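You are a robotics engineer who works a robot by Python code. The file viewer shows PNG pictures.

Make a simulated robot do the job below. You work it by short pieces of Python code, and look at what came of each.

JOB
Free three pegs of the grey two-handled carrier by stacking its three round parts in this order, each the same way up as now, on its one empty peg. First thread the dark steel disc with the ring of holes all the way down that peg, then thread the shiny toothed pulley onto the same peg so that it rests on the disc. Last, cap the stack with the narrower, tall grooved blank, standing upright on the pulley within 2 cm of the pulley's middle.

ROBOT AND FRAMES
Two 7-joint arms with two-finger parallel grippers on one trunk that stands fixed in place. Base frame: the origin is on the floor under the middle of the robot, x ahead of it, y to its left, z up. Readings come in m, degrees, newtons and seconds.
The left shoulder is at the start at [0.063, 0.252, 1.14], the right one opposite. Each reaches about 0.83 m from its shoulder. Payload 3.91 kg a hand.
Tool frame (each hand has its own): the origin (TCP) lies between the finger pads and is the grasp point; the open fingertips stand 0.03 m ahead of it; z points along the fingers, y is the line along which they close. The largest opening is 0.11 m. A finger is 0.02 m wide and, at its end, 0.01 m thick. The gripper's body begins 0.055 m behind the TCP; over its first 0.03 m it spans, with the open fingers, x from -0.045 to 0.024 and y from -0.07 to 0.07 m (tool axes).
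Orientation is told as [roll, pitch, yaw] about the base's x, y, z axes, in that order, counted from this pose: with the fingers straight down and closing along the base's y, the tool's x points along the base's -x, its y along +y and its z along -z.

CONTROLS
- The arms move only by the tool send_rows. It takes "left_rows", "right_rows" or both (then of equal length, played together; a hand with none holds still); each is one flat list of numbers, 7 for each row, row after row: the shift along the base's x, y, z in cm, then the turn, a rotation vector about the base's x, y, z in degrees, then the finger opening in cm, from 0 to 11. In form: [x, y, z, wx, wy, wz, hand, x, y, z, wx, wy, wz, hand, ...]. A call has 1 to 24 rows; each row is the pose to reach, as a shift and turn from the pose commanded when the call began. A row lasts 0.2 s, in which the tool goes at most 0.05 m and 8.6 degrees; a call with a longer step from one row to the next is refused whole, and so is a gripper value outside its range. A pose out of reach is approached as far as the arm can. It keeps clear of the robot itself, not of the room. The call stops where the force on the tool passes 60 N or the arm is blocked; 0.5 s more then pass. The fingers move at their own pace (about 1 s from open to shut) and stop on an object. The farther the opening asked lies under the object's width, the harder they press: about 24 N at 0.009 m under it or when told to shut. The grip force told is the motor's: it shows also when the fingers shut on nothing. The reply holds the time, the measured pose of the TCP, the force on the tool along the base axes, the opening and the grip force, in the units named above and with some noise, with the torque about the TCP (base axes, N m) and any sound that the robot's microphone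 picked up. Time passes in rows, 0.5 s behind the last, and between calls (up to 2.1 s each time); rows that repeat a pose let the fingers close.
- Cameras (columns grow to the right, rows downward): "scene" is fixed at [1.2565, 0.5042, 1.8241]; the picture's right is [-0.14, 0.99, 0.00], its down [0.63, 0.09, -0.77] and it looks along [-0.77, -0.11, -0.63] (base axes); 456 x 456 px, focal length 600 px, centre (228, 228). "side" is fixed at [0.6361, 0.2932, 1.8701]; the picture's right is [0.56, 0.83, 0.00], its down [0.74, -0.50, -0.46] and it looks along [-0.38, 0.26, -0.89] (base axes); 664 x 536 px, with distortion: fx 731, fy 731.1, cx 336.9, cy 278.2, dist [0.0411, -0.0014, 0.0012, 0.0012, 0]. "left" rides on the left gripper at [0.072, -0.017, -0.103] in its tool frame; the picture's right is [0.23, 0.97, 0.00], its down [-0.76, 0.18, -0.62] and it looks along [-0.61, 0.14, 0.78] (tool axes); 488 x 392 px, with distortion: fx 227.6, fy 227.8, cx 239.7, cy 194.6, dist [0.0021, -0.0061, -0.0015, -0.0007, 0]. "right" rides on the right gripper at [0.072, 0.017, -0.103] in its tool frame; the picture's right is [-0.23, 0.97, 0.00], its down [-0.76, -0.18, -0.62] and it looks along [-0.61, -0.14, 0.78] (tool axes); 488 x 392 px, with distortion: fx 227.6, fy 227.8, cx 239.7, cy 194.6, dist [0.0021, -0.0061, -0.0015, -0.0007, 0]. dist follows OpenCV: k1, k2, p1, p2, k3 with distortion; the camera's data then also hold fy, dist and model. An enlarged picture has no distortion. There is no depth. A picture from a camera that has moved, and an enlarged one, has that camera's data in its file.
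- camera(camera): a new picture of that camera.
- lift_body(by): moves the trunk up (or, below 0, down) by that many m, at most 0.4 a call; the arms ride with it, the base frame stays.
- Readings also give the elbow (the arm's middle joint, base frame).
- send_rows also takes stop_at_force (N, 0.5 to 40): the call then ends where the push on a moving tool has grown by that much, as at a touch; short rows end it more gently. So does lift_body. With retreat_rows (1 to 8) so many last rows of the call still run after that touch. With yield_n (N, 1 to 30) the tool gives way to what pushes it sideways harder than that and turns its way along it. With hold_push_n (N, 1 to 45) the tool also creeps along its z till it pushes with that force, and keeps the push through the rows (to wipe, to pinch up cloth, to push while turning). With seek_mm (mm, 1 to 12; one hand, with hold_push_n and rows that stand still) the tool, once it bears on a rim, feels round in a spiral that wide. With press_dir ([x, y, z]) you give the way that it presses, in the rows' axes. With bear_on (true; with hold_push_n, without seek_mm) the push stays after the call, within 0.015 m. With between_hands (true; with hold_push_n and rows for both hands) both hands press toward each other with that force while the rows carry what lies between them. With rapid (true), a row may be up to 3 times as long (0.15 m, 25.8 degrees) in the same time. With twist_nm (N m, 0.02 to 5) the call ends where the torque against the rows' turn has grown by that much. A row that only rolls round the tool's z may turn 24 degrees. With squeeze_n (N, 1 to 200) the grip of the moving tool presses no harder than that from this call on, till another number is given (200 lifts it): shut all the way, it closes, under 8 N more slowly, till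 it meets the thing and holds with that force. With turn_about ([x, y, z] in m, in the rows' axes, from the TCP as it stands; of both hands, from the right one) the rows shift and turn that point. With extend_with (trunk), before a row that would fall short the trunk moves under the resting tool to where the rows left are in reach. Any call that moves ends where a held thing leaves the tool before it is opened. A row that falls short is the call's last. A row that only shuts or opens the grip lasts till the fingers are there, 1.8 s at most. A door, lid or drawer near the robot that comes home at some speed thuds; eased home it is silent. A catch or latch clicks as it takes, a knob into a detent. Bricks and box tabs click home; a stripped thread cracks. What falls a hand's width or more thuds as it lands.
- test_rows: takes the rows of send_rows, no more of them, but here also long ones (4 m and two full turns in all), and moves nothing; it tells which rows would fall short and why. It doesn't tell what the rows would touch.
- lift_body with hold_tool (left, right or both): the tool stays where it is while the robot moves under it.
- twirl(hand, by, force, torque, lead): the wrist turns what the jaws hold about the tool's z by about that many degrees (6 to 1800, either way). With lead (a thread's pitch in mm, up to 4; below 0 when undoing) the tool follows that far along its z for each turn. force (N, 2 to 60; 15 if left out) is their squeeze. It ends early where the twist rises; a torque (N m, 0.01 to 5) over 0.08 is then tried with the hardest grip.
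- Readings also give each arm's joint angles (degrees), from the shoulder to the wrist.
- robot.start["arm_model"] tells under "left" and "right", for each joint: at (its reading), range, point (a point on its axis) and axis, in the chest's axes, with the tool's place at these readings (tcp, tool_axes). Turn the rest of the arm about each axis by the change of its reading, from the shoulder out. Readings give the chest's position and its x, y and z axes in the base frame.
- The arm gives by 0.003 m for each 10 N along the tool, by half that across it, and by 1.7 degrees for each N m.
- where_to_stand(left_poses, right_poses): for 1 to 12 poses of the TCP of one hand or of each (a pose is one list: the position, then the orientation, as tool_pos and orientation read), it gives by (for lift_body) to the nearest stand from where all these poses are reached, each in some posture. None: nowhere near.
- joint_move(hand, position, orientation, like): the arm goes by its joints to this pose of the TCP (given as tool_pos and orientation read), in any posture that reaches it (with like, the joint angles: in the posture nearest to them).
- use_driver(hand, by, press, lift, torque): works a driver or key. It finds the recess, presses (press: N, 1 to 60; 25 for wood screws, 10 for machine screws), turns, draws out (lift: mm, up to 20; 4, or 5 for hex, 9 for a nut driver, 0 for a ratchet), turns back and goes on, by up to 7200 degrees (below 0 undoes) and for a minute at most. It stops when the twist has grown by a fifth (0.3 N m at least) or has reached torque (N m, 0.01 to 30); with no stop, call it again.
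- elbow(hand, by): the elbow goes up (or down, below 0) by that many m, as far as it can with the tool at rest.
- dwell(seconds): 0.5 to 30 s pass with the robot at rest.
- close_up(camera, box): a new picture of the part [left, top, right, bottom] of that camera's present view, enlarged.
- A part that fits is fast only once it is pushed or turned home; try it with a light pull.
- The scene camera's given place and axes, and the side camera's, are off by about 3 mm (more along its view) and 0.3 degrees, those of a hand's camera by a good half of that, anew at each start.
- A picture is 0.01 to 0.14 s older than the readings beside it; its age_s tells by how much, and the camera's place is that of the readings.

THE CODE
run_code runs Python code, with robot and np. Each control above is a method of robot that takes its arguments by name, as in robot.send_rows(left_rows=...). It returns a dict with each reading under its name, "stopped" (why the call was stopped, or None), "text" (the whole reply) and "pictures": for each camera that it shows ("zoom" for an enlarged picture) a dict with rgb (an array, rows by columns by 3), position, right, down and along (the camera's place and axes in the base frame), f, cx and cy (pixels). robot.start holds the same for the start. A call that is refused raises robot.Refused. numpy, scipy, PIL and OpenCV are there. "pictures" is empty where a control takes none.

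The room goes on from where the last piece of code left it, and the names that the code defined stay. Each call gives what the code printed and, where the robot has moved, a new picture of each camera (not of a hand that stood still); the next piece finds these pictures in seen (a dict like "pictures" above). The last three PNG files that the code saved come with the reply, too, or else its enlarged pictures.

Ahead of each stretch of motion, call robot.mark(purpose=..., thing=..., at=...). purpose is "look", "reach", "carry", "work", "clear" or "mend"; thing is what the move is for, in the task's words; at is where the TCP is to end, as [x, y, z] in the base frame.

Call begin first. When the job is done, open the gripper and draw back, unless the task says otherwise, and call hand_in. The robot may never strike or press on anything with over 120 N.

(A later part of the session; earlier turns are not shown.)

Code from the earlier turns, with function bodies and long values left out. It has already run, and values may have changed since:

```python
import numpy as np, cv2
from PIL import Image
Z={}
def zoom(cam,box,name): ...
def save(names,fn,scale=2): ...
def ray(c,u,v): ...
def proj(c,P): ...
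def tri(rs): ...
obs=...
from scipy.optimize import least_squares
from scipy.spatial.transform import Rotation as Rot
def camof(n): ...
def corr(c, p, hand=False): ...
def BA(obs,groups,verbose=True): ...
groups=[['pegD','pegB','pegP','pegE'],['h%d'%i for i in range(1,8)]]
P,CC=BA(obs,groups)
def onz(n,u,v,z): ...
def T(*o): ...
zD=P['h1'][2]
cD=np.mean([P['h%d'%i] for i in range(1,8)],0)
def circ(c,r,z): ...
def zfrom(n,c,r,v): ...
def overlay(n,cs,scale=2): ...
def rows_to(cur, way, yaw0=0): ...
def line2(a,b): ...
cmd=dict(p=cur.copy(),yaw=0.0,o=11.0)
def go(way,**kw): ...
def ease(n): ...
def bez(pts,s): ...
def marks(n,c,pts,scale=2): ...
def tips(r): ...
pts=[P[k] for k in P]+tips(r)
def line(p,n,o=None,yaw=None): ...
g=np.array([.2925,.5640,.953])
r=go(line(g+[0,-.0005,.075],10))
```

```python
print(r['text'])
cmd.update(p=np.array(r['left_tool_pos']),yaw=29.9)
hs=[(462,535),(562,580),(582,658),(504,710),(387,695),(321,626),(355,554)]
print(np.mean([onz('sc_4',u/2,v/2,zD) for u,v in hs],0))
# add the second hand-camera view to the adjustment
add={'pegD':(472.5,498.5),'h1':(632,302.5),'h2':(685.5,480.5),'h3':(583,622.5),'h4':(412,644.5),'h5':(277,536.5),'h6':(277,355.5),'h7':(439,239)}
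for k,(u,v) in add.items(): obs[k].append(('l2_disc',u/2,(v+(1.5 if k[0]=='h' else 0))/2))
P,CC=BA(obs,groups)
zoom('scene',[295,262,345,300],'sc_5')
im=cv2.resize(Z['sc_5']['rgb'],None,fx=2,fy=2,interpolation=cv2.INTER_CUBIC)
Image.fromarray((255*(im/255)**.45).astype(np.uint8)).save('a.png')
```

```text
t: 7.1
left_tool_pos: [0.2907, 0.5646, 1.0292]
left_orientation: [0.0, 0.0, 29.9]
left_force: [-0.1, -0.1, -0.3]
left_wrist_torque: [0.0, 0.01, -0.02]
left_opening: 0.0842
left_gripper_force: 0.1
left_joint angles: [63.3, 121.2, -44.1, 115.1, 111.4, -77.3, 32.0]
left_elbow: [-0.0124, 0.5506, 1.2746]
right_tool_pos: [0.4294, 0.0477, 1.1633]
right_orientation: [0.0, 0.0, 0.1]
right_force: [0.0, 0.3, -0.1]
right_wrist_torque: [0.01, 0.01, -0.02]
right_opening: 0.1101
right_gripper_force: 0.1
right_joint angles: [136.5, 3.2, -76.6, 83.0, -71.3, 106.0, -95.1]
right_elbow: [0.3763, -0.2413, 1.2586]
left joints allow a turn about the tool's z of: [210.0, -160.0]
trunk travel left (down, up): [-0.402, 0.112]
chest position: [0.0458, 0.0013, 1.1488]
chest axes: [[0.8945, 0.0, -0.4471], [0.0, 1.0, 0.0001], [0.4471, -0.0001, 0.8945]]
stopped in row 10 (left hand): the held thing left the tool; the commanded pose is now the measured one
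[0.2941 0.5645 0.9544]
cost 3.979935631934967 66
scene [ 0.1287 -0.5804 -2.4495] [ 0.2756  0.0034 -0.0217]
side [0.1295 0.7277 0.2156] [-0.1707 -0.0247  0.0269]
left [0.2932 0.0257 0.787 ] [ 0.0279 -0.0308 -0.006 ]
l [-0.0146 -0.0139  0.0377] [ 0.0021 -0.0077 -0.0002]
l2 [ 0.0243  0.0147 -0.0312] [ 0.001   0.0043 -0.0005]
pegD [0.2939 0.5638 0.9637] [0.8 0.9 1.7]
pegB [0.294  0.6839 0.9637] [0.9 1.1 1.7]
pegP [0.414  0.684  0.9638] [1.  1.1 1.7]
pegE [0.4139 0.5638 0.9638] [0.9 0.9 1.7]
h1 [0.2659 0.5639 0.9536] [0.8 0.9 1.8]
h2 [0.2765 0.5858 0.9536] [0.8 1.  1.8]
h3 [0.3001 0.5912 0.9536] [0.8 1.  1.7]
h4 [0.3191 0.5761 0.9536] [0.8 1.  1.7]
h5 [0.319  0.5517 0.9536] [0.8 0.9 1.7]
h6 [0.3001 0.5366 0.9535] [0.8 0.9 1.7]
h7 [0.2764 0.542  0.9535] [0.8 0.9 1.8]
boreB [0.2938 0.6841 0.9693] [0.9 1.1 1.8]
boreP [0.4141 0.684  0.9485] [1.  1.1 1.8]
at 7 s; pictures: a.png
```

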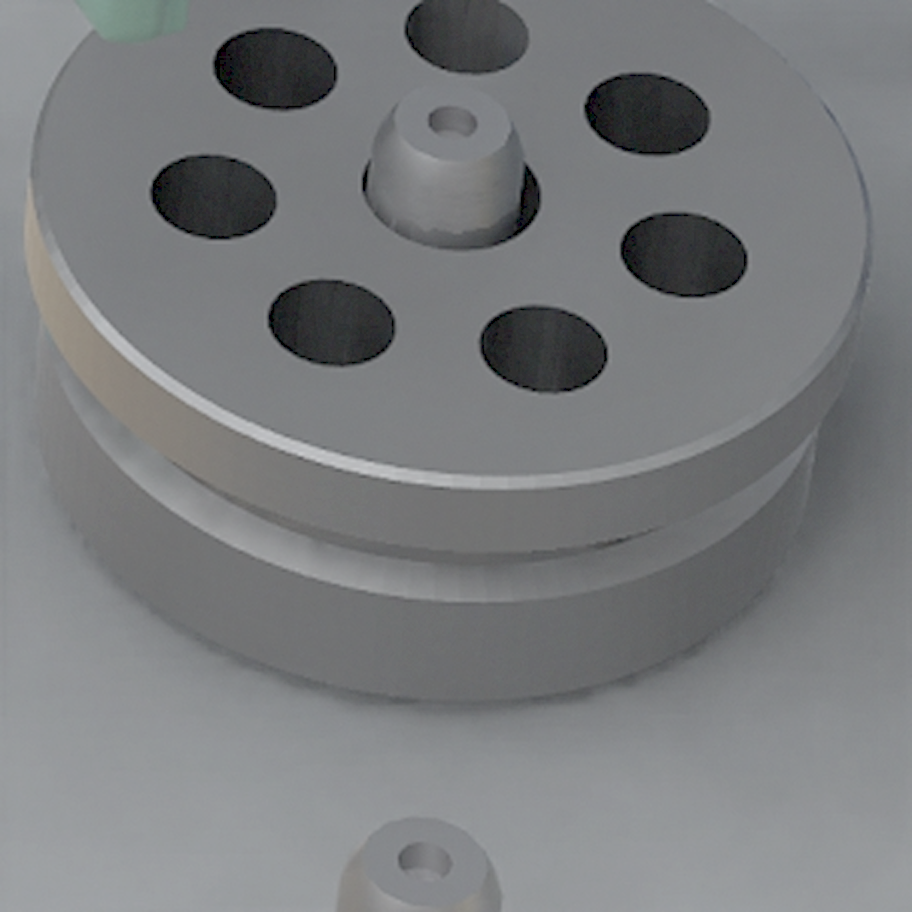

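```python
def go(way,**kw):
    r=robot.send_rows(left_rows=rows_to(cmd['p'],way,cmd['yaw']),**kw)
    cmd.update(p=np.array(way[-1][0],float),yaw=float(way[-1][1]),o=float(way[-1][2]))
    if r['stopped']: cmd.update(p=np.array(r['left_tool_pos']),yaw=r['left_orientation'][2])
    print('stopped:',r['stopped'],'cmd',cmd)
    print({k:v for k,v in r.items() if not(k.startswith('right') or k in('text','pictures','stopped','chest axes','left_elbow','left_joint angles') or 'trunk' in k or 'allow' in k)})
    return r
want=np.array([.2942,.5642,.948])
robot.mark(purpose='mend',thing='dark steel disc with the ring of holes',at=list(want))
cmd['o']=11
r=go(line(want+[.001,-.0005,0],8),)
err=want-np.array(r['left_tool_pos']);print('err',err)
```

```text
stopped: None cmd {'p': array([0.2952, 0.5637, 0.948 ]), 'yaw': 29.9, 'o': 11.0}
{'t': 9.1, 'left_tool_pos': [0.2943, 0.5646, 0.9489], 'left_orientation': [0.0, 0.0, 29.9], 'left_force': [-0.1, -0.5, 0.8], 'left_wrist_torque': [-0.02, 0.03, 0.01], 'left_opening': 0.1101, 'left_gripper_force': 0.1, 'chest position': [0.0459, 0.0015, 1.1488]}
err [-0.0001 -0.0004 -0.0009]
at 9 s; pictures: scene, left, side
```

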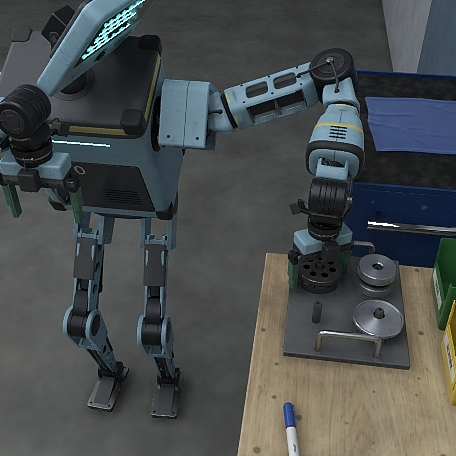

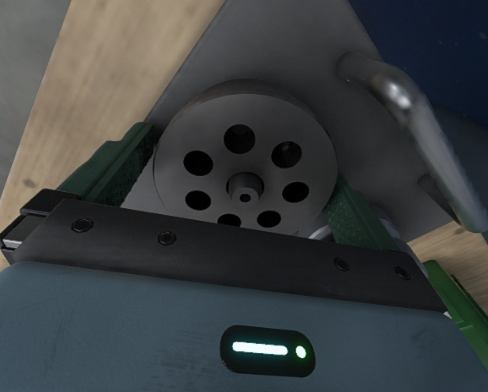

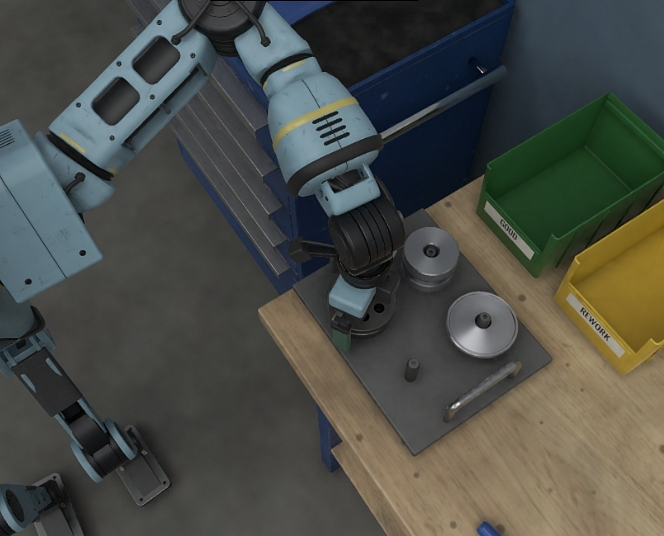

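```python
r=go([(cmd['p'],cmd['yaw'],0)])
g=cmd['p'].copy()
r=go(line(g+[0,0,.012],5))
def look(box,tag,lbox=[130,70,390,270],extra=[]):
    zoom('left',lbox,'lx'+tag);zoom('scene',box,'sc_'+tag)
    pts=[P[k] for k in('pegD','pegB','pegP','pegE')]+list(extra)
    a=marks('lx'+tag,CC('lx'+tag),pts);b=marks('sc_'+tag,CC('sc_'+tag),pts)
    Image.fromarray(a).save('a.png');Image.fromarray(b).save('b.png')
look([280,225,356,301],'6')
```

```text
stopped: None cmd {'p': array([0.2952, 0.5637, 0.948 ]), 'yaw': 29.9, 'o': 0.0}
{'t': 10.2, 'left_tool_pos': [0.295, 0.5646, 0.9482], 'left_orientation': [0.1, 0.0, 29.9], 'left_force': [0.4, 1.8, 0.5], 'left_mean force': [-0.72, 2.22, 0.37], 'left_wrist_torque': [0.07, 0.02, 0.05], 'left_opening': 0.0973, 'left_gripper_force': 24.3, 'chest position': [0.0458, 0.0017, 1.1488]}
stopped: None cmd {'p': array([0.2952, 0.5637, 0.96  ]), 'yaw': 29.9, 'o': 0.0}
{'t': 11.5, 'left_tool_pos': [0.2945, 0.5639, 0.9536], 'left_orientation': [0.1, 0.1, 29.8], 'left_force': [-2.4, 1.1, -18.1], 'left_wrist_torque': [0.02, -0.02, -0.02], 'left_opening': 0.0973, 'left_gripper_force': 23.7, 'chest position': [0.0464, 0.0023, 1.1478]}
at 11 s; pictures: scene, left, side, a.png, b.png
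```

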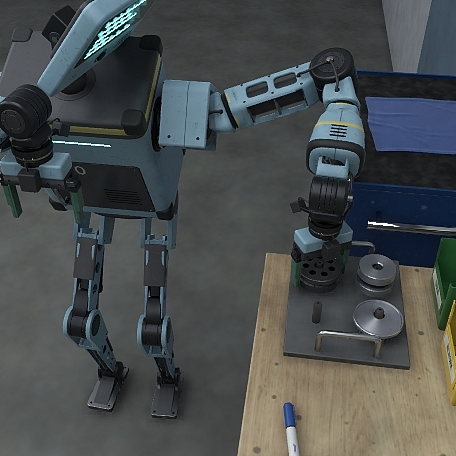

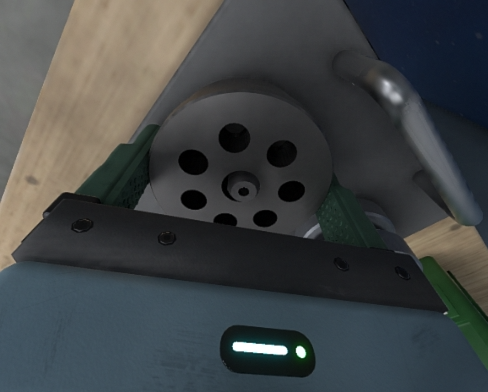

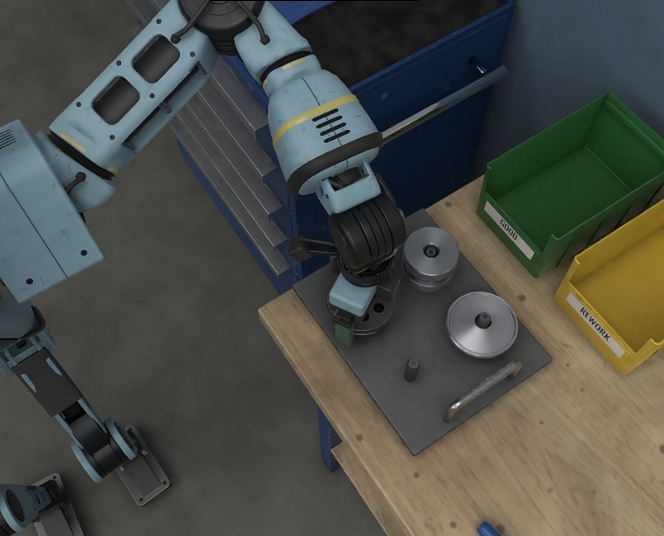

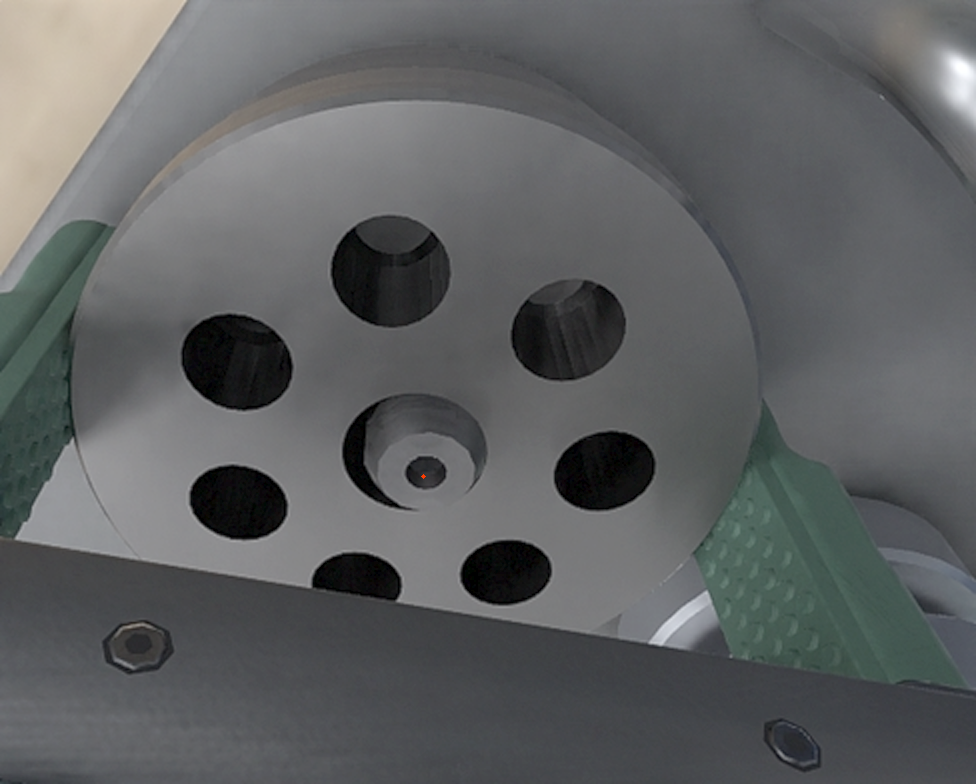

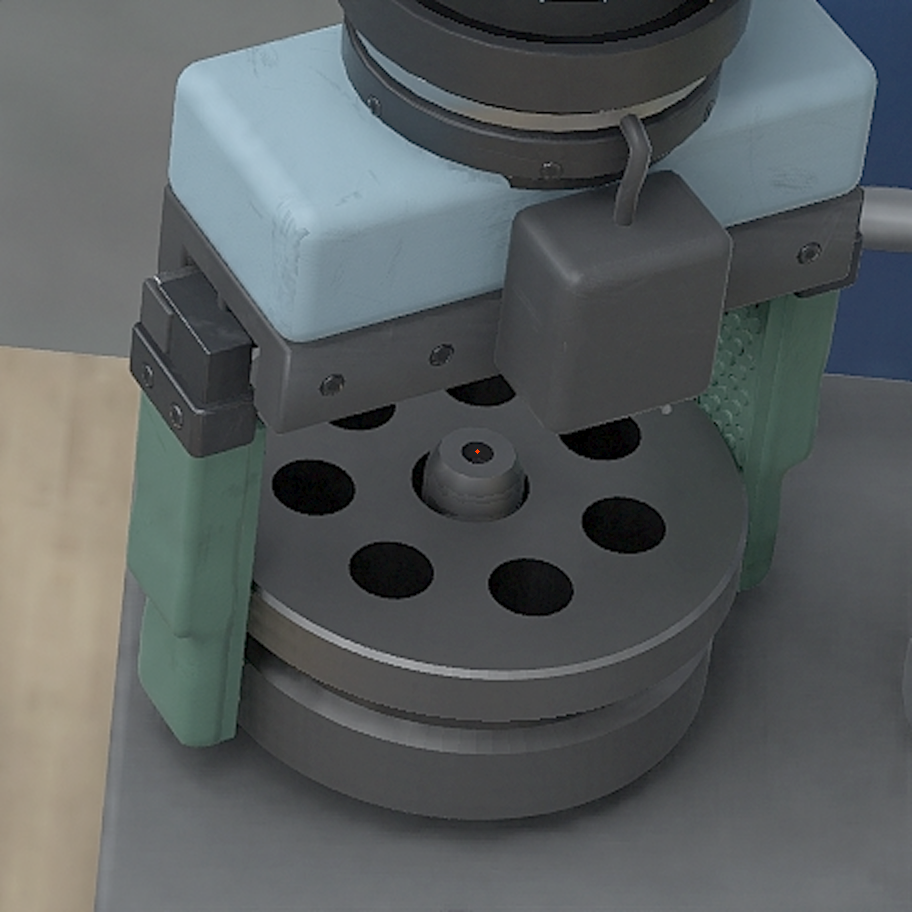

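```python
def discpose(views,c0,a0=np.radians(-2)):
    # views: list of (name,{hole index:(u,v)}) in 2x pixels
    def model(x):
        R=Rot.from_rotvec([x[3],x[4],0]).as_matrix()
        return [x[:3]+R@np.array([-.028*np.cos(x[5]-(i-1)*2*np.pi/7),-.028*np.sin(x[5]-(i-1)*2*np.pi/7),0]) for i in range(1,8)],R
    def res(x):
        H,R=model(x);o=[]
        for n,d in views:
            c=CC(n)
            for i,uv in d.items():
                q=proj(c,H[i-1]+circ([0,0],.0073,0)@R.T);o+=list((q.max(0)+q.min(0))-np.array(uv))
        return o
    s=least_squares(res,np.r_[c0,0,0,a0],x_scale=1e-3)
    print('centre',s.x[:3],'tilt/turn',np.degrees(s.x[3:]),'rms',np.sqrt(np.mean(s.fun**2)))
    return s.x
vl=('lx6',{1:(568.5,329.5),2:(604.5,470.5),3:(506,572),5:(238,502),6:(237,361.5),7:(391,271)})
vs=('sc_6',{3:(623.5,525),4:(530,586.5),5:(391,570),6:(313,487)})
discpose([vl],cD);discpose([vl,vs],cD)
v3=('l3',{1:(554,320),2:(596.5,456),3:(506,557.5),5:(245,496),6:(237.5,361),7:(380.5,269)})
discpose([v3],cD)
c=robot.camera(camera='left');print(c['text'])
look([280,225,356,301],'7')
```

```text
centre [0.2949 0.5631 0.9581] tilt/turn [ 0.0817 -0.1693 -2.4503] rms 0.15467572599691493
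centre [0.2952 0.5633 0.9576] tilt/turn [ 0.2952 -0.1183 -2.4502] rms 0.6377736758786243
centre [0.2931 0.5645 0.9542] tilt/turn [ 0.0651 -0.157  -0.1794] rms 0.11085766148162095
taken
at 11 s; pictures: a.png, b.png
```

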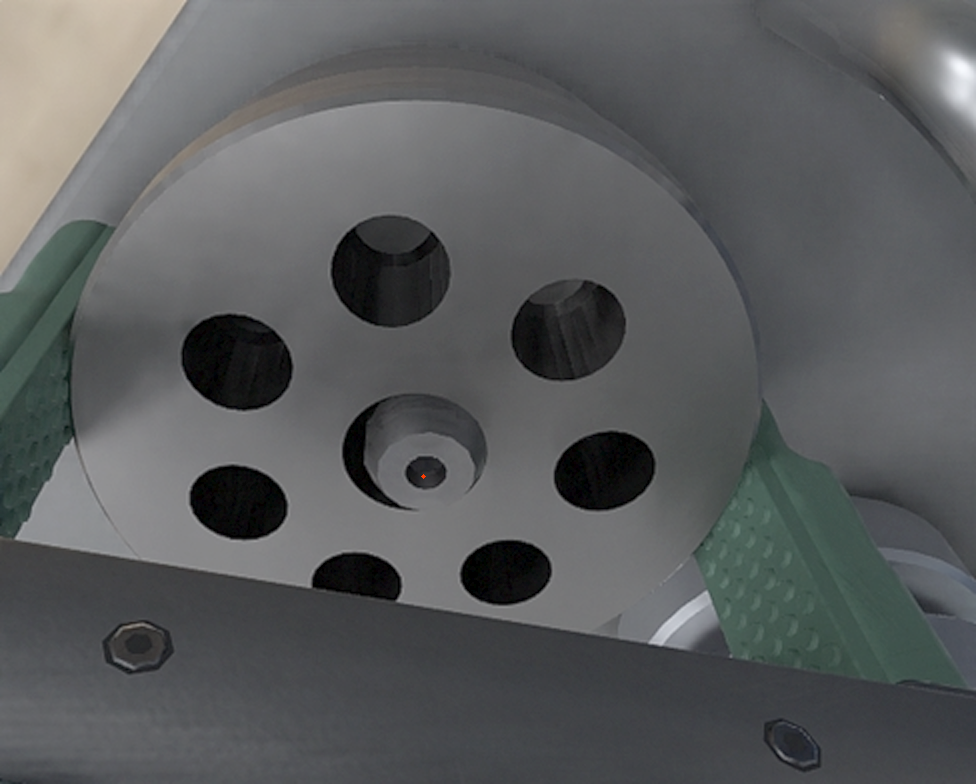

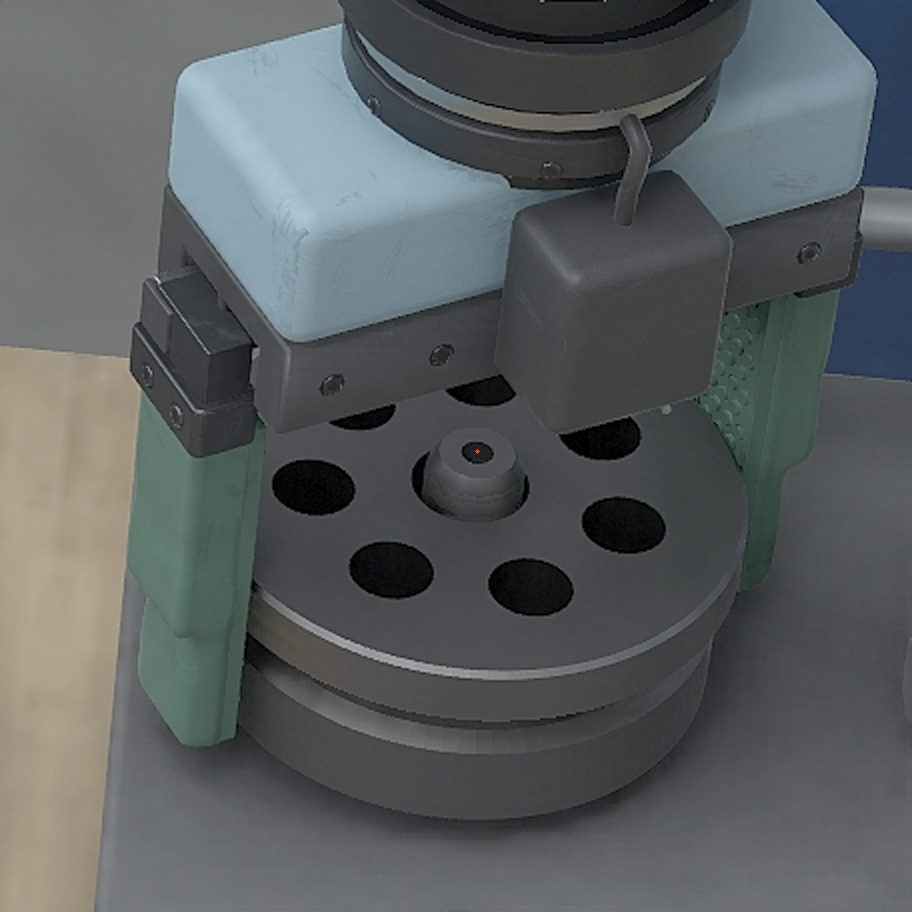

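```python
from scipy.ndimage import map_coordinates,gaussian_filter
def fit_circles(n,model,x0,search=(14,8,4,3)):
    # model(x)-> list of (Nx3 circle points, polarity); edge fit in the zoom n
    c=CC(n);G=gaussian_filter(Z[n]['rgb'].astype(float).mean(2),.7);x=np.array(x0,float)
    for s in search:
        E=[]
        for C,pol in model(x):
            q=proj(c,C);t=np.roll(q,-1,0)-np.roll(q,1,0);N=np.stack([t[:,1],-t[:,0]],1);N/=np.linalg.norm(N,axis=1)[:,None]
            N*=np.sign(((q-q.mean(0))*N).sum(1))[:,None]
            d=np.arange(-s,s+.01,.25);pp=q[:,None]+N[:,None]*d[None,:,None]-.5
            I=map_coordinates(G,[pp[...,1],pp[...,0]],order=1,mode='nearest');g_=np.gradient(I,axis=1)*4
            g_=np.abs(g_) if pol==0 else g_*pol
            k=g_.argmax(1);E.append((q+N*d[k][:,None],N,g_.max(1)>2.5))
        f=lambda x:np.concatenate([((proj(c,C)-e)*N).sum(1)[w] for (C,_),(e,N,w) in zip(model(x),E)])
        s_=least_squares(f,x,loss='cauchy',f_scale=max(.5,s/6),x_scale=1e-3);x=s_.x
    return x,np.median(np.abs(s_.fun))
def dmodel(x):
    R=Rot.from_rotvec([x[3],x[4],0]).as_matrix()
    return [(x[:3]+circ([-.028*np.cos(x[5]-i*2*np.pi/7),-.028*np.sin(x[5]-i*2*np.pi/7)],.0073,0)[:-1:15]@R.T,1) for i in range(7)]
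off=np.array([.0004,-.0008,.0045]);ang=np.radians([0,0,-2.45])
def dfit(n,r):
    global off,ang
    x,e=fit_circles(n,dmodel,np.r_[np.array(r['left_tool_pos'])+off,ang])
    print('disc',x[:3],'rel TCP mm',(x[:3]-r['left_tool_pos'])*1000,'ang',np.degrees(x[3:]),'err',e)
    if e<.6: off=x[:3]-r['left_tool_pos'];ang=x[3:]
    return x
dfit('lx7',r)
p0=cmd['p'].copy()
r=go([(p0+np.array([-.001,.0005,0])*min(1,(i+1)/2)+[0,0,.02*s],cmd['yaw'],0) for i,s in enumerate(ease(7))],stop_at_force=6)
look([280,215,356,291],'8');dfit('lx8',r)
```

```text
disc [0.2949 0.5631 0.9583] rel TCP mm [ 0.426  -0.7729  4.6935] ang [ 0.183  -0.1144 -2.3676] err 0.2379484299282268
stopped: None cmd {'p': array([0.2942, 0.5642, 0.98  ]), 'yaw': 29.9, 'o': 0.0}
{'t': 13.8, 'left_tool_pos': [0.2938, 0.5637, 0.98], 'left_orientation': [0.1, 0.0, 29.8], 'left_force': [0.2, 0.5, -17.0], 'left_wrist_torque': [0.02, -0.03, -0.01], 'left_opening': 0.0973, 'left_gripper_force': 23.8, 'chest position': [0.0466, 0.0023, 1.1479]}
disc [0.2932 0.5634 0.9844] rel TCP mm [-0.6386 -0.31    4.411 ] ang [ 0.0584 -0.1927 -2.3086] err 0.2350300357951705
at 14 s; pictures: scene, left, side, a.png, b.png
```

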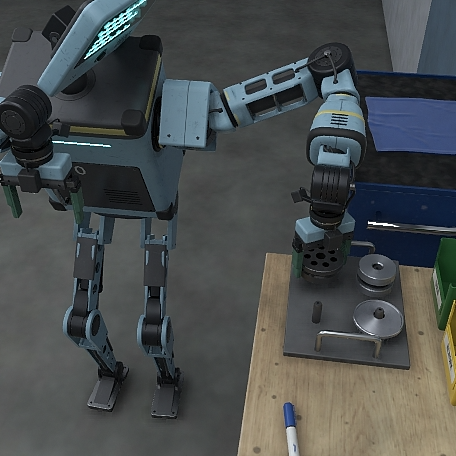

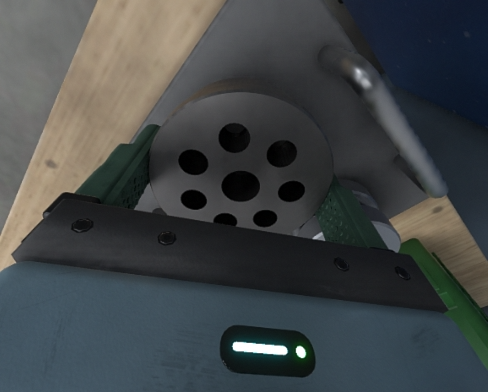

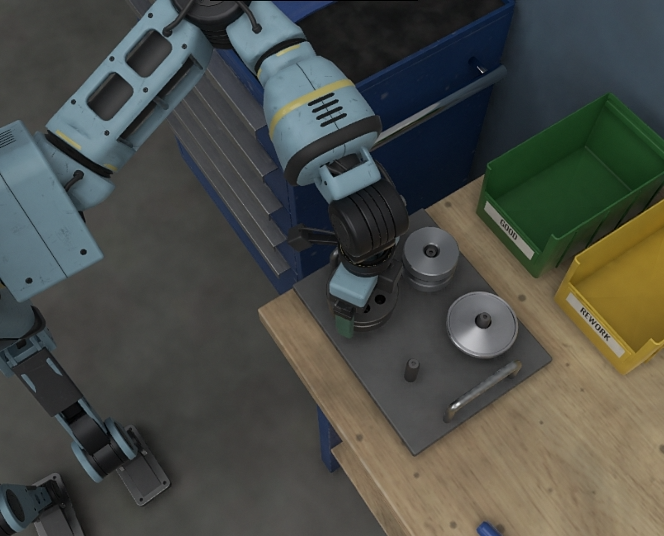

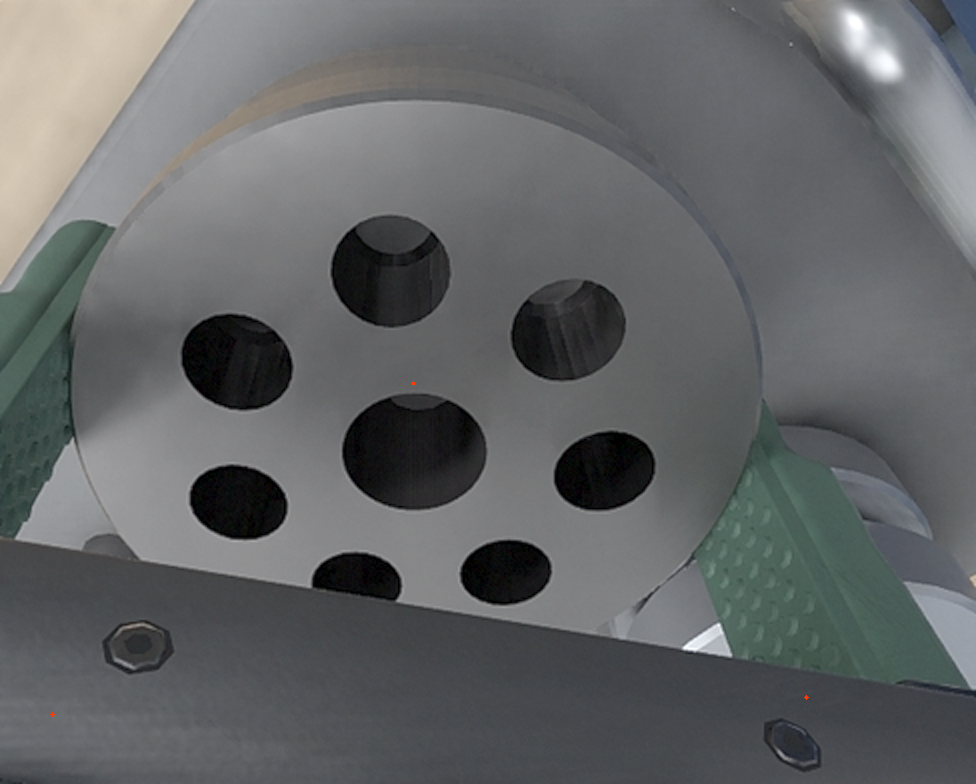

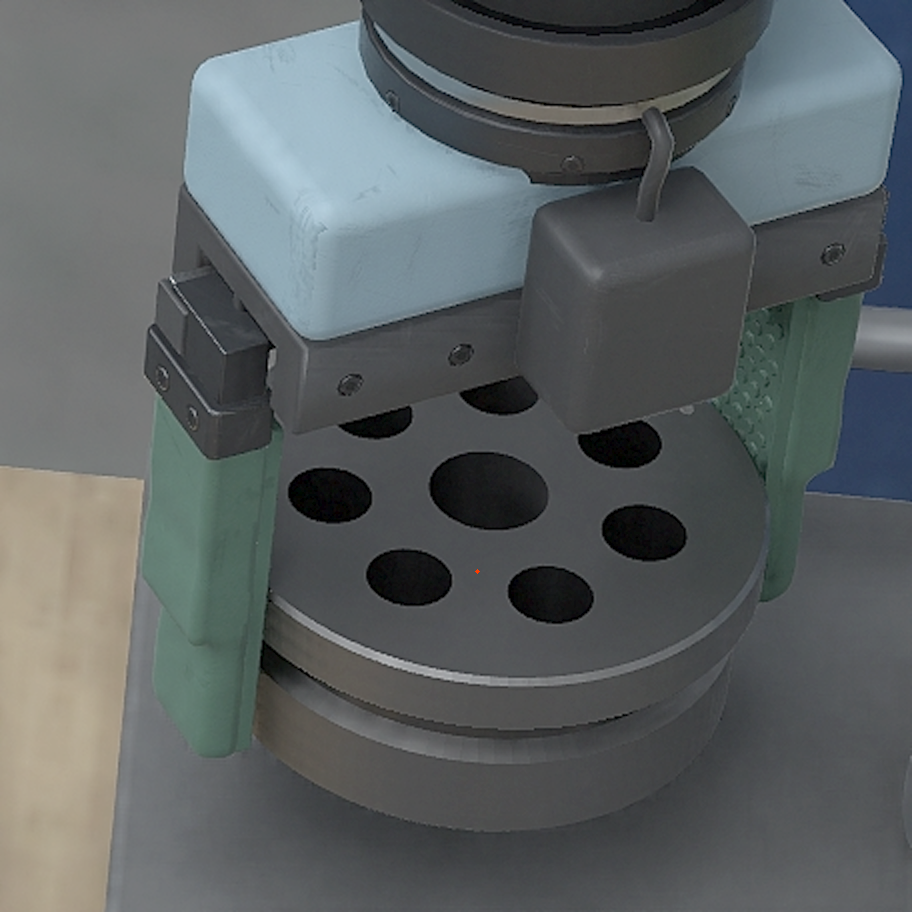

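```python
r=go(line(cmd['p']+[0,0,.031],9),stop_at_force=6)
zoom('left',[130,70,390,270],'lx9');x=dfit('lx9',r)
if r['stopped'] is None and x[2]-.04>.971 and abs(np.degrees(x[3:5])).max()<2 and r['left_force'][2]<-14:
    p0=cmd['p'].copy();p1=p0+[.120,0,-.004]
    r=go([(bez([p0,(p0+p1)/2+[0,0,.008],p1],s),cmd['yaw'],0) for s in ease(14)])
    look([278,240,354,316],'10');dfit('lx10',r)
```

```text
stopped: None cmd {'p': array([0.2942, 0.5642, 1.011 ]), 'yaw': 29.9, 'o': 0.0}
{'t': 16.1, 'left_tool_pos': [0.2941, 0.5637, 1.0119], 'left_orientation': [0.1, 0.0, 29.8], 'left_force': [0.4, 0.0, -18.2], 'left_wrist_torque': [0.02, -0.04, -0.03], 'left_opening': 0.0973, 'left_gripper_force': 24.1, 'chest position': [0.0466, 0.0022, 1.1479]}
disc [0.294  0.5637 1.0143] rel TCP mm [-0.0933  0.0229  2.4365] ang [ 0.3507 -0.2434 -2.3158] err 0.2414840298648181
stopped: None cmd {'p': array([0.4142, 0.5642, 1.007 ]), 'yaw': 29.9, 'o': 0.0}
{'t': 19.8, 'left_tool_pos': [0.4133, 0.5629, 1.0061], 'left_orientation': [0.1, 0.0, 29.8], 'left_force': [-0.3, 0.4, -18.0], 'left_wrist_torque': [-0.01, -0.01, 0.02], 'left_opening': 0.0973, 'left_gripper_force': 24.0, 'chest position': [0.0469, 0.0023, 1.1474]}
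disc [0.4139 0.562  1.0113] rel TCP mm [ 0.5962 -0.857   5.1765] ang [ 0.1995 -0.1786 -2.2986] err 0.23736977913470472
at 20 s; pictures: scene, left, side, a.png, b.png
```

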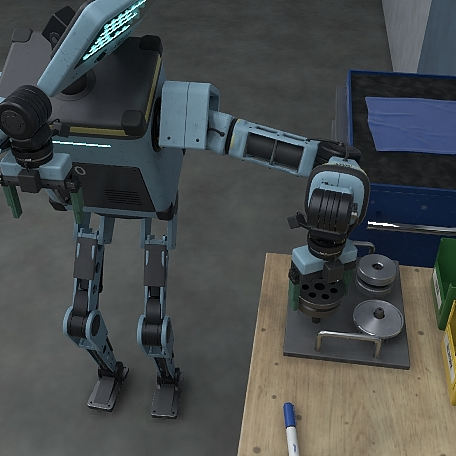

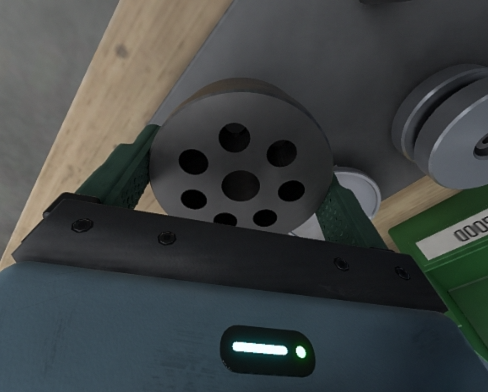

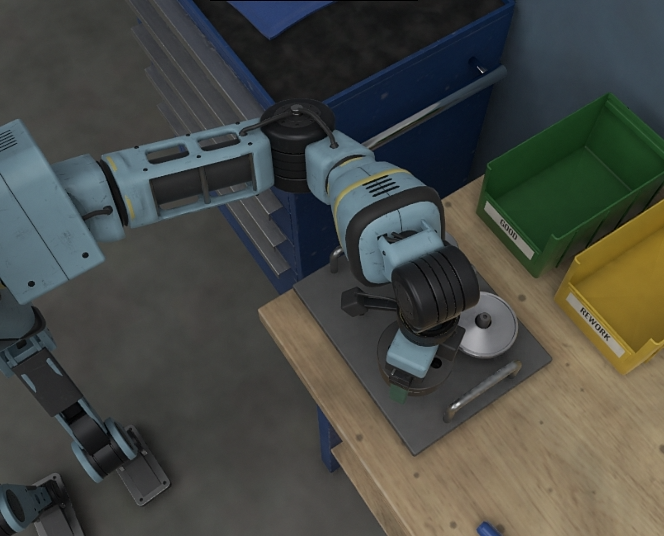

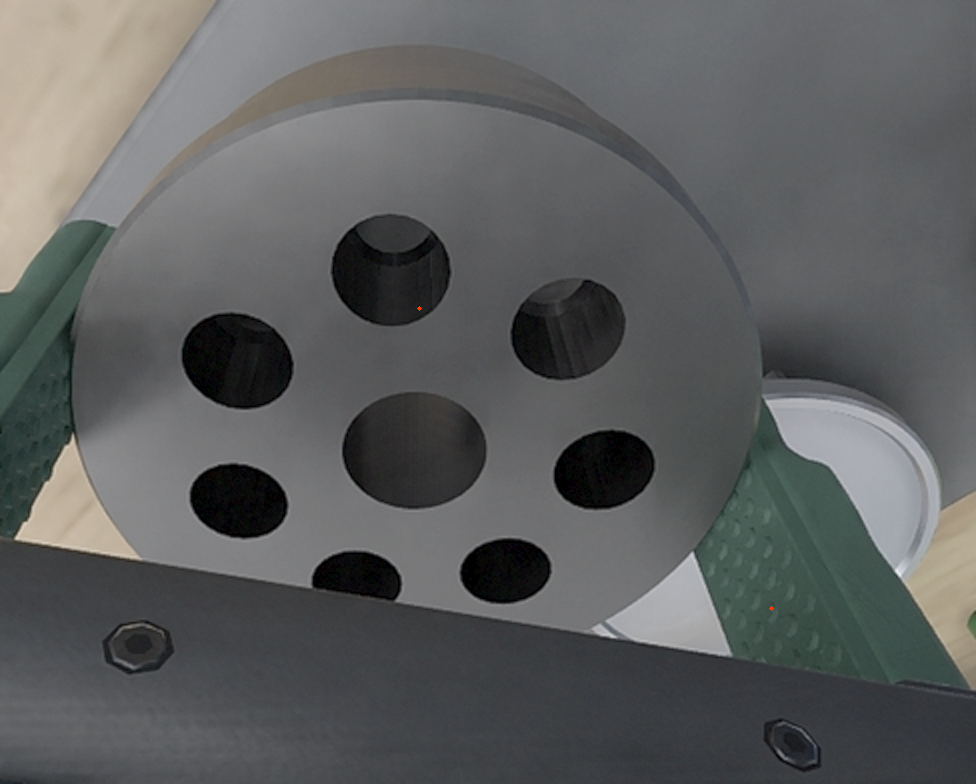

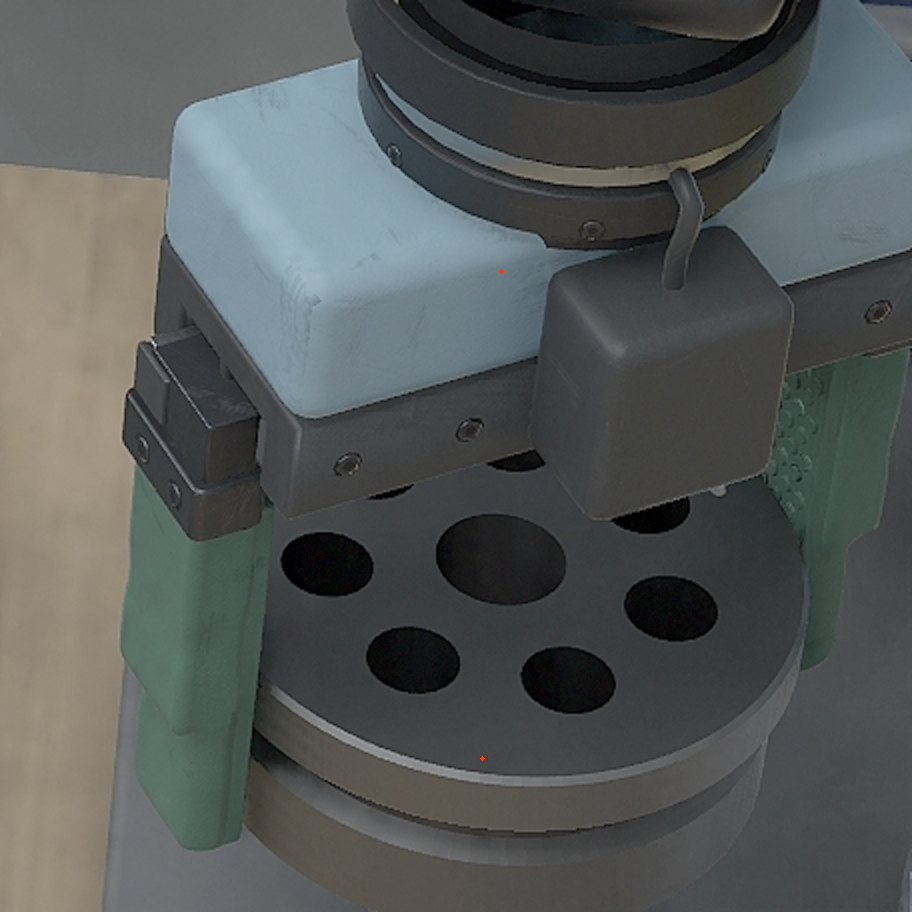

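```python
print(r['left_elbow'],r['left_joint angles'])
print(onz('sc_10',501/2,559.5/2,1.0105),onz('sc_8',489/2,490/2,.984))
zoom('side',[360,315,471,405],'si_10')
Image.fromarray(overlay('si_10',[(P['pegE'],.0488,1.0095)])).save('a.png')
```

```text
[0.1186, 0.579, 1.101] [58.3, 80.4, -13.8, 96.6, 83.5, -109.0, 39.0]
[0.4151 0.5623 1.0105] [0.2949 0.564  0.984 ]
at 20 s; pictures: a.png
```

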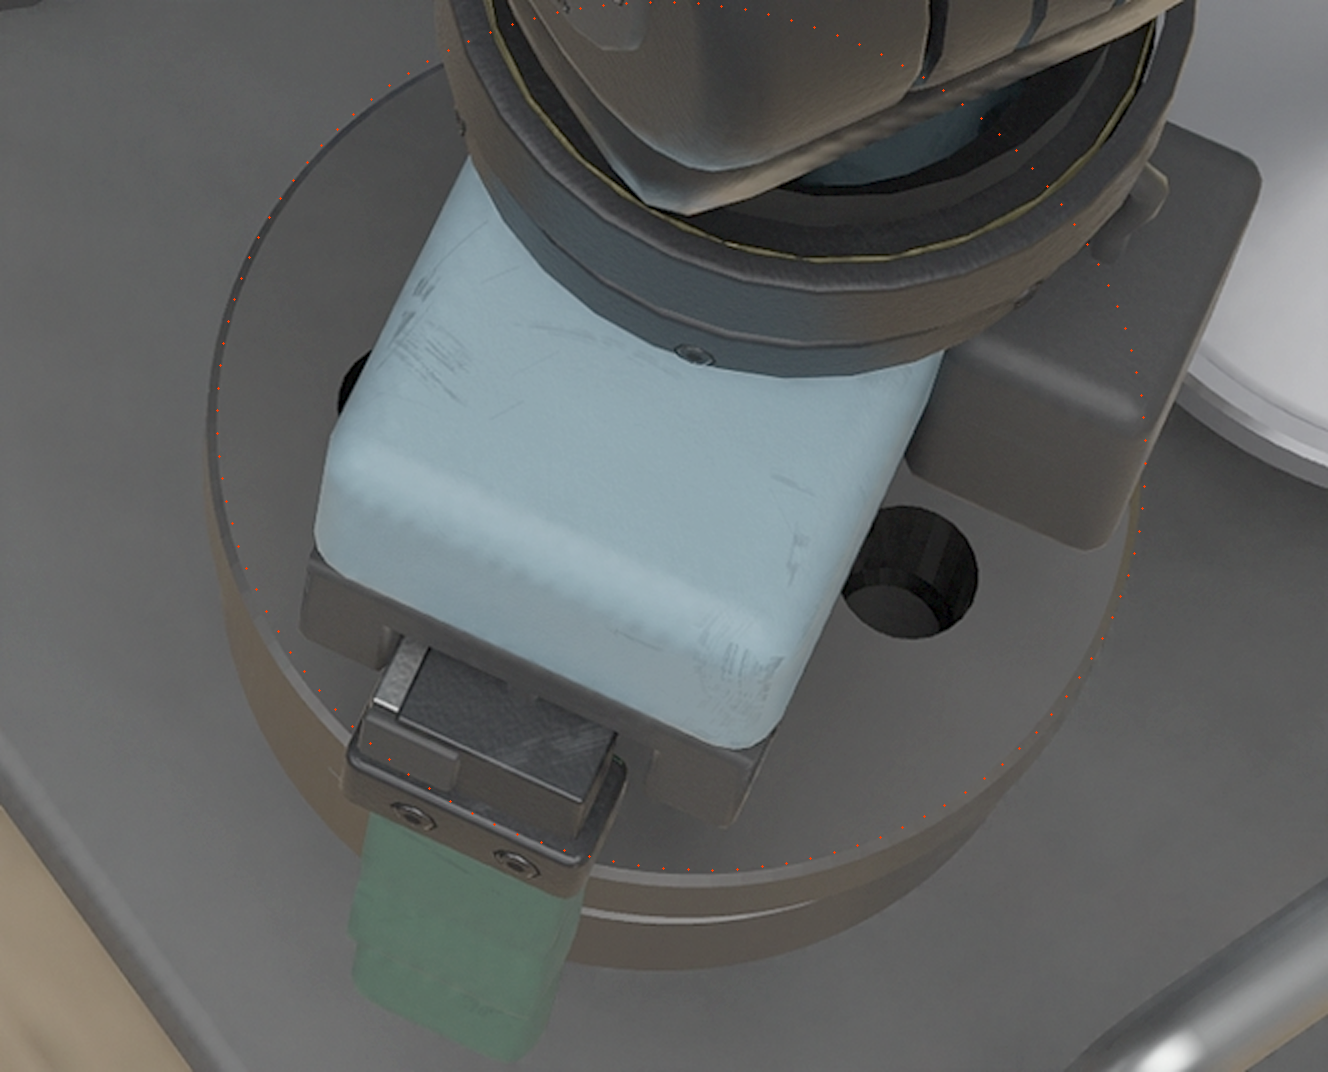

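```python
p0=cmd['p'].copy()
r=go([(p0+np.array([-.001,.0016,0])*min(1,(i+1)/2)+[0,0,-.062*s],cmd['yaw'],0) for i,s in enumerate(ease(16))],stop_at_force=9)
look([278,260,354,336],'11');dfit('lx11',r);print(r['left_elbow'])
```

```text
stopped: stopped in row 16 (left hand): the force on the tool changed by as much as was asked; the commanded pose now lies on the row's line, as far along as the tool got cmd {'p': array([0.413 , 0.5646, 0.9494]), 'yaw': 29.8, 'o': 0.0}
{'t': 23.8, 'left_tool_pos': [0.413, 0.5646, 0.9494], 'left_orientation': [0.1, 0.0, 29.8], 'left_force': [-1.2, -0.7, -15.2], 'left_wrist_torque': [0.09, 0.03, 0.03], 'left_opening': 0.0973, 'left_gripper_force': 24.4, 'chest position': [0.0468, 0.002, 1.1474], 'stopped in row 16 (left hand)': "the force on the tool changed by as much as was asked; the commanded pose now lies on the row's line, as far along as the tool got"}
disc [0.4123 0.5647 0.9539] rel TCP mm [-0.7409  0.0743  4.4878] ang [ 0.1735 -0.1713 -2.4079] err 0.24598526026677314
[0.1026, 0.5856, 1.1067]
at 24 s; pictures: scene, left, side, a.png, b.png
```

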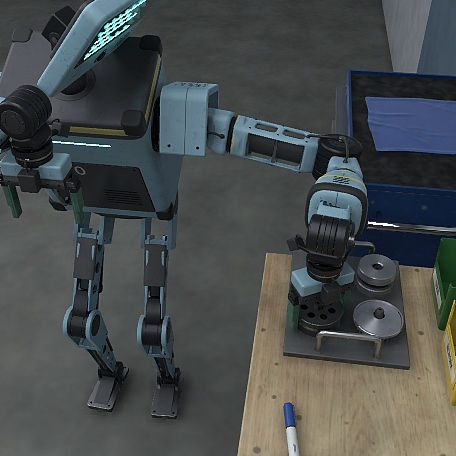

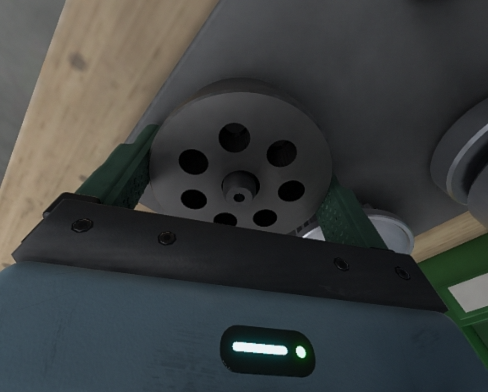

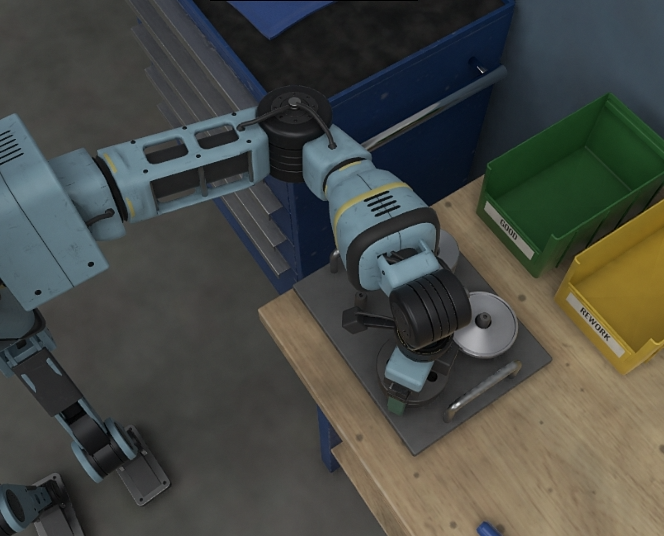

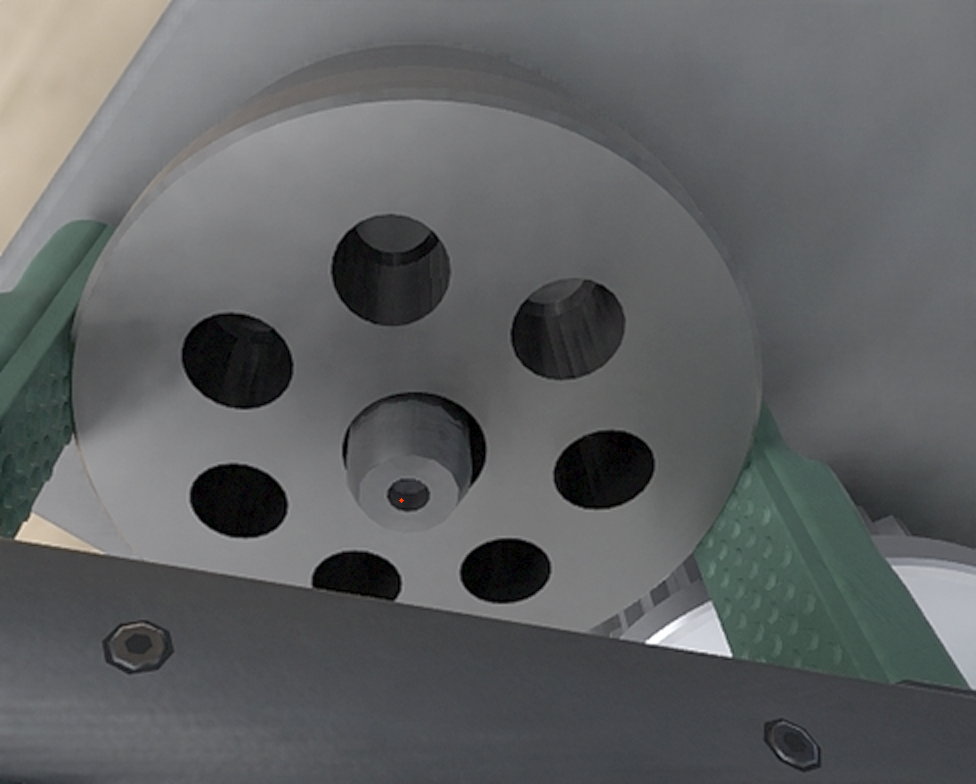

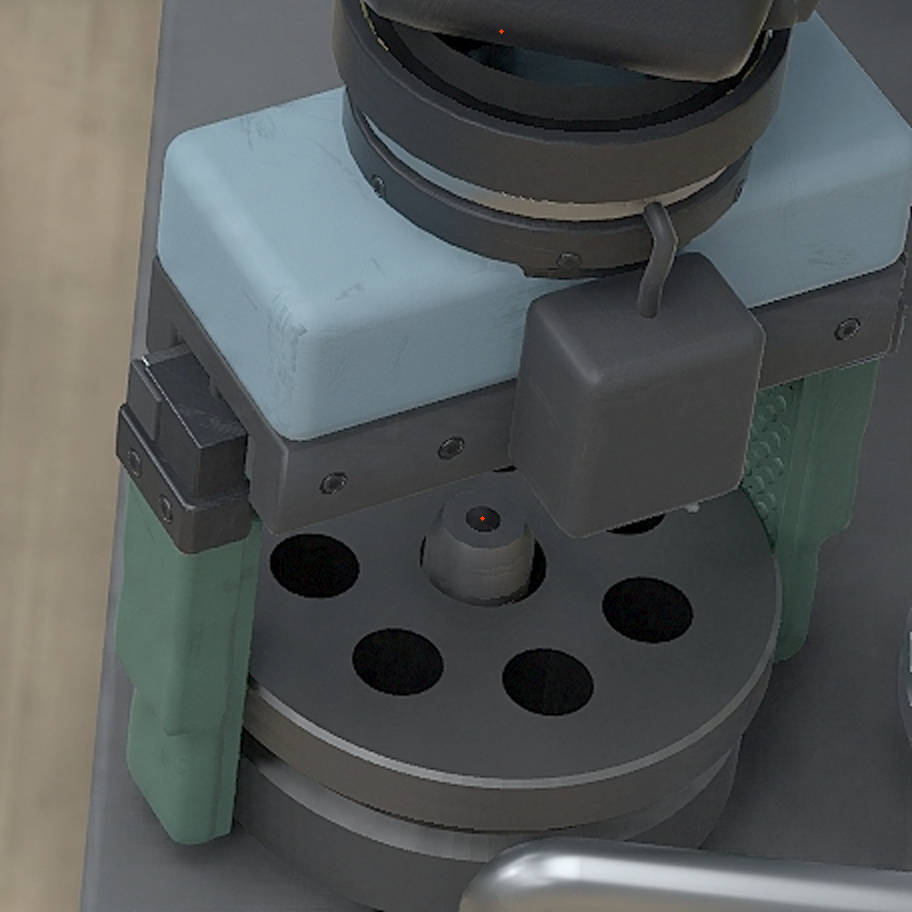

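```python
robot.mark(purpose='clear',thing='dark steel disc with the ring of holes',at=[.4135,.5646,1.005])
r=go([(cmd['p'],cmd['yaw'],11)])
if r['left_opening']>.108:
    p0=cmd['p'].copy()
    robot.mark(purpose='reach',thing='shiny toothed pulley',at=[.4141,.684,.948])
    p1=np.array([.4141,.684,1.012]);y=cmd['yaw']
    way=[p0+[0,0,d] for d in (.005,.018,.036,.054)]+[p0+[0,.006,.070],p0+[0,.026,.079],p0+[.0005,.055,.081],p0+[.001,.085,.079],p1+[0,-.012,.011],p1+[0,-.002,.004],p1]
    r=go([(p,y,11) for p in way])
    look([338,262,414,338],'12',lbox=[130,40,390,240])
```

```text
stopped: None cmd {'p': array([0.413 , 0.5646, 0.9494]), 'yaw': 29.8, 'o': 11.0}
{'t': 25.1, 'left_tool_pos': [0.4132, 0.5653, 0.9473], 'left_orientation': [0.1, 0.1, 29.9], 'left_force': [0.2, -0.2, -0.5], 'left_mean force': [-0.15, -0.04, -2.35], 'left_wrist_torque': [-0.02, -0.05, 0.01], 'left_opening': 0.1098, 'left_gripper_force': 0.1, 'chest position': [0.0458, -0.0002, 1.1472]}
stopped: None cmd {'p': array([0.4141, 0.684 , 1.012 ]), 'yaw': 29.8, 'o': 11.0}
{'t': 27.8, 'left_tool_pos': [0.4146, 0.6851, 1.0093], 'left_orientation': [0.1, 0.1, 29.8], 'left_force': [0.7, 0.5, 0.1], 'left_wrist_torque': [0.02, 0.0, -0.02], 'left_opening': 0.1098, 'left_gripper_force': 0.2, 'chest position': [0.0454, -0.0009, 1.1465]}
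at 28 s; pictures: scene, left, side, a.png, b.png
```

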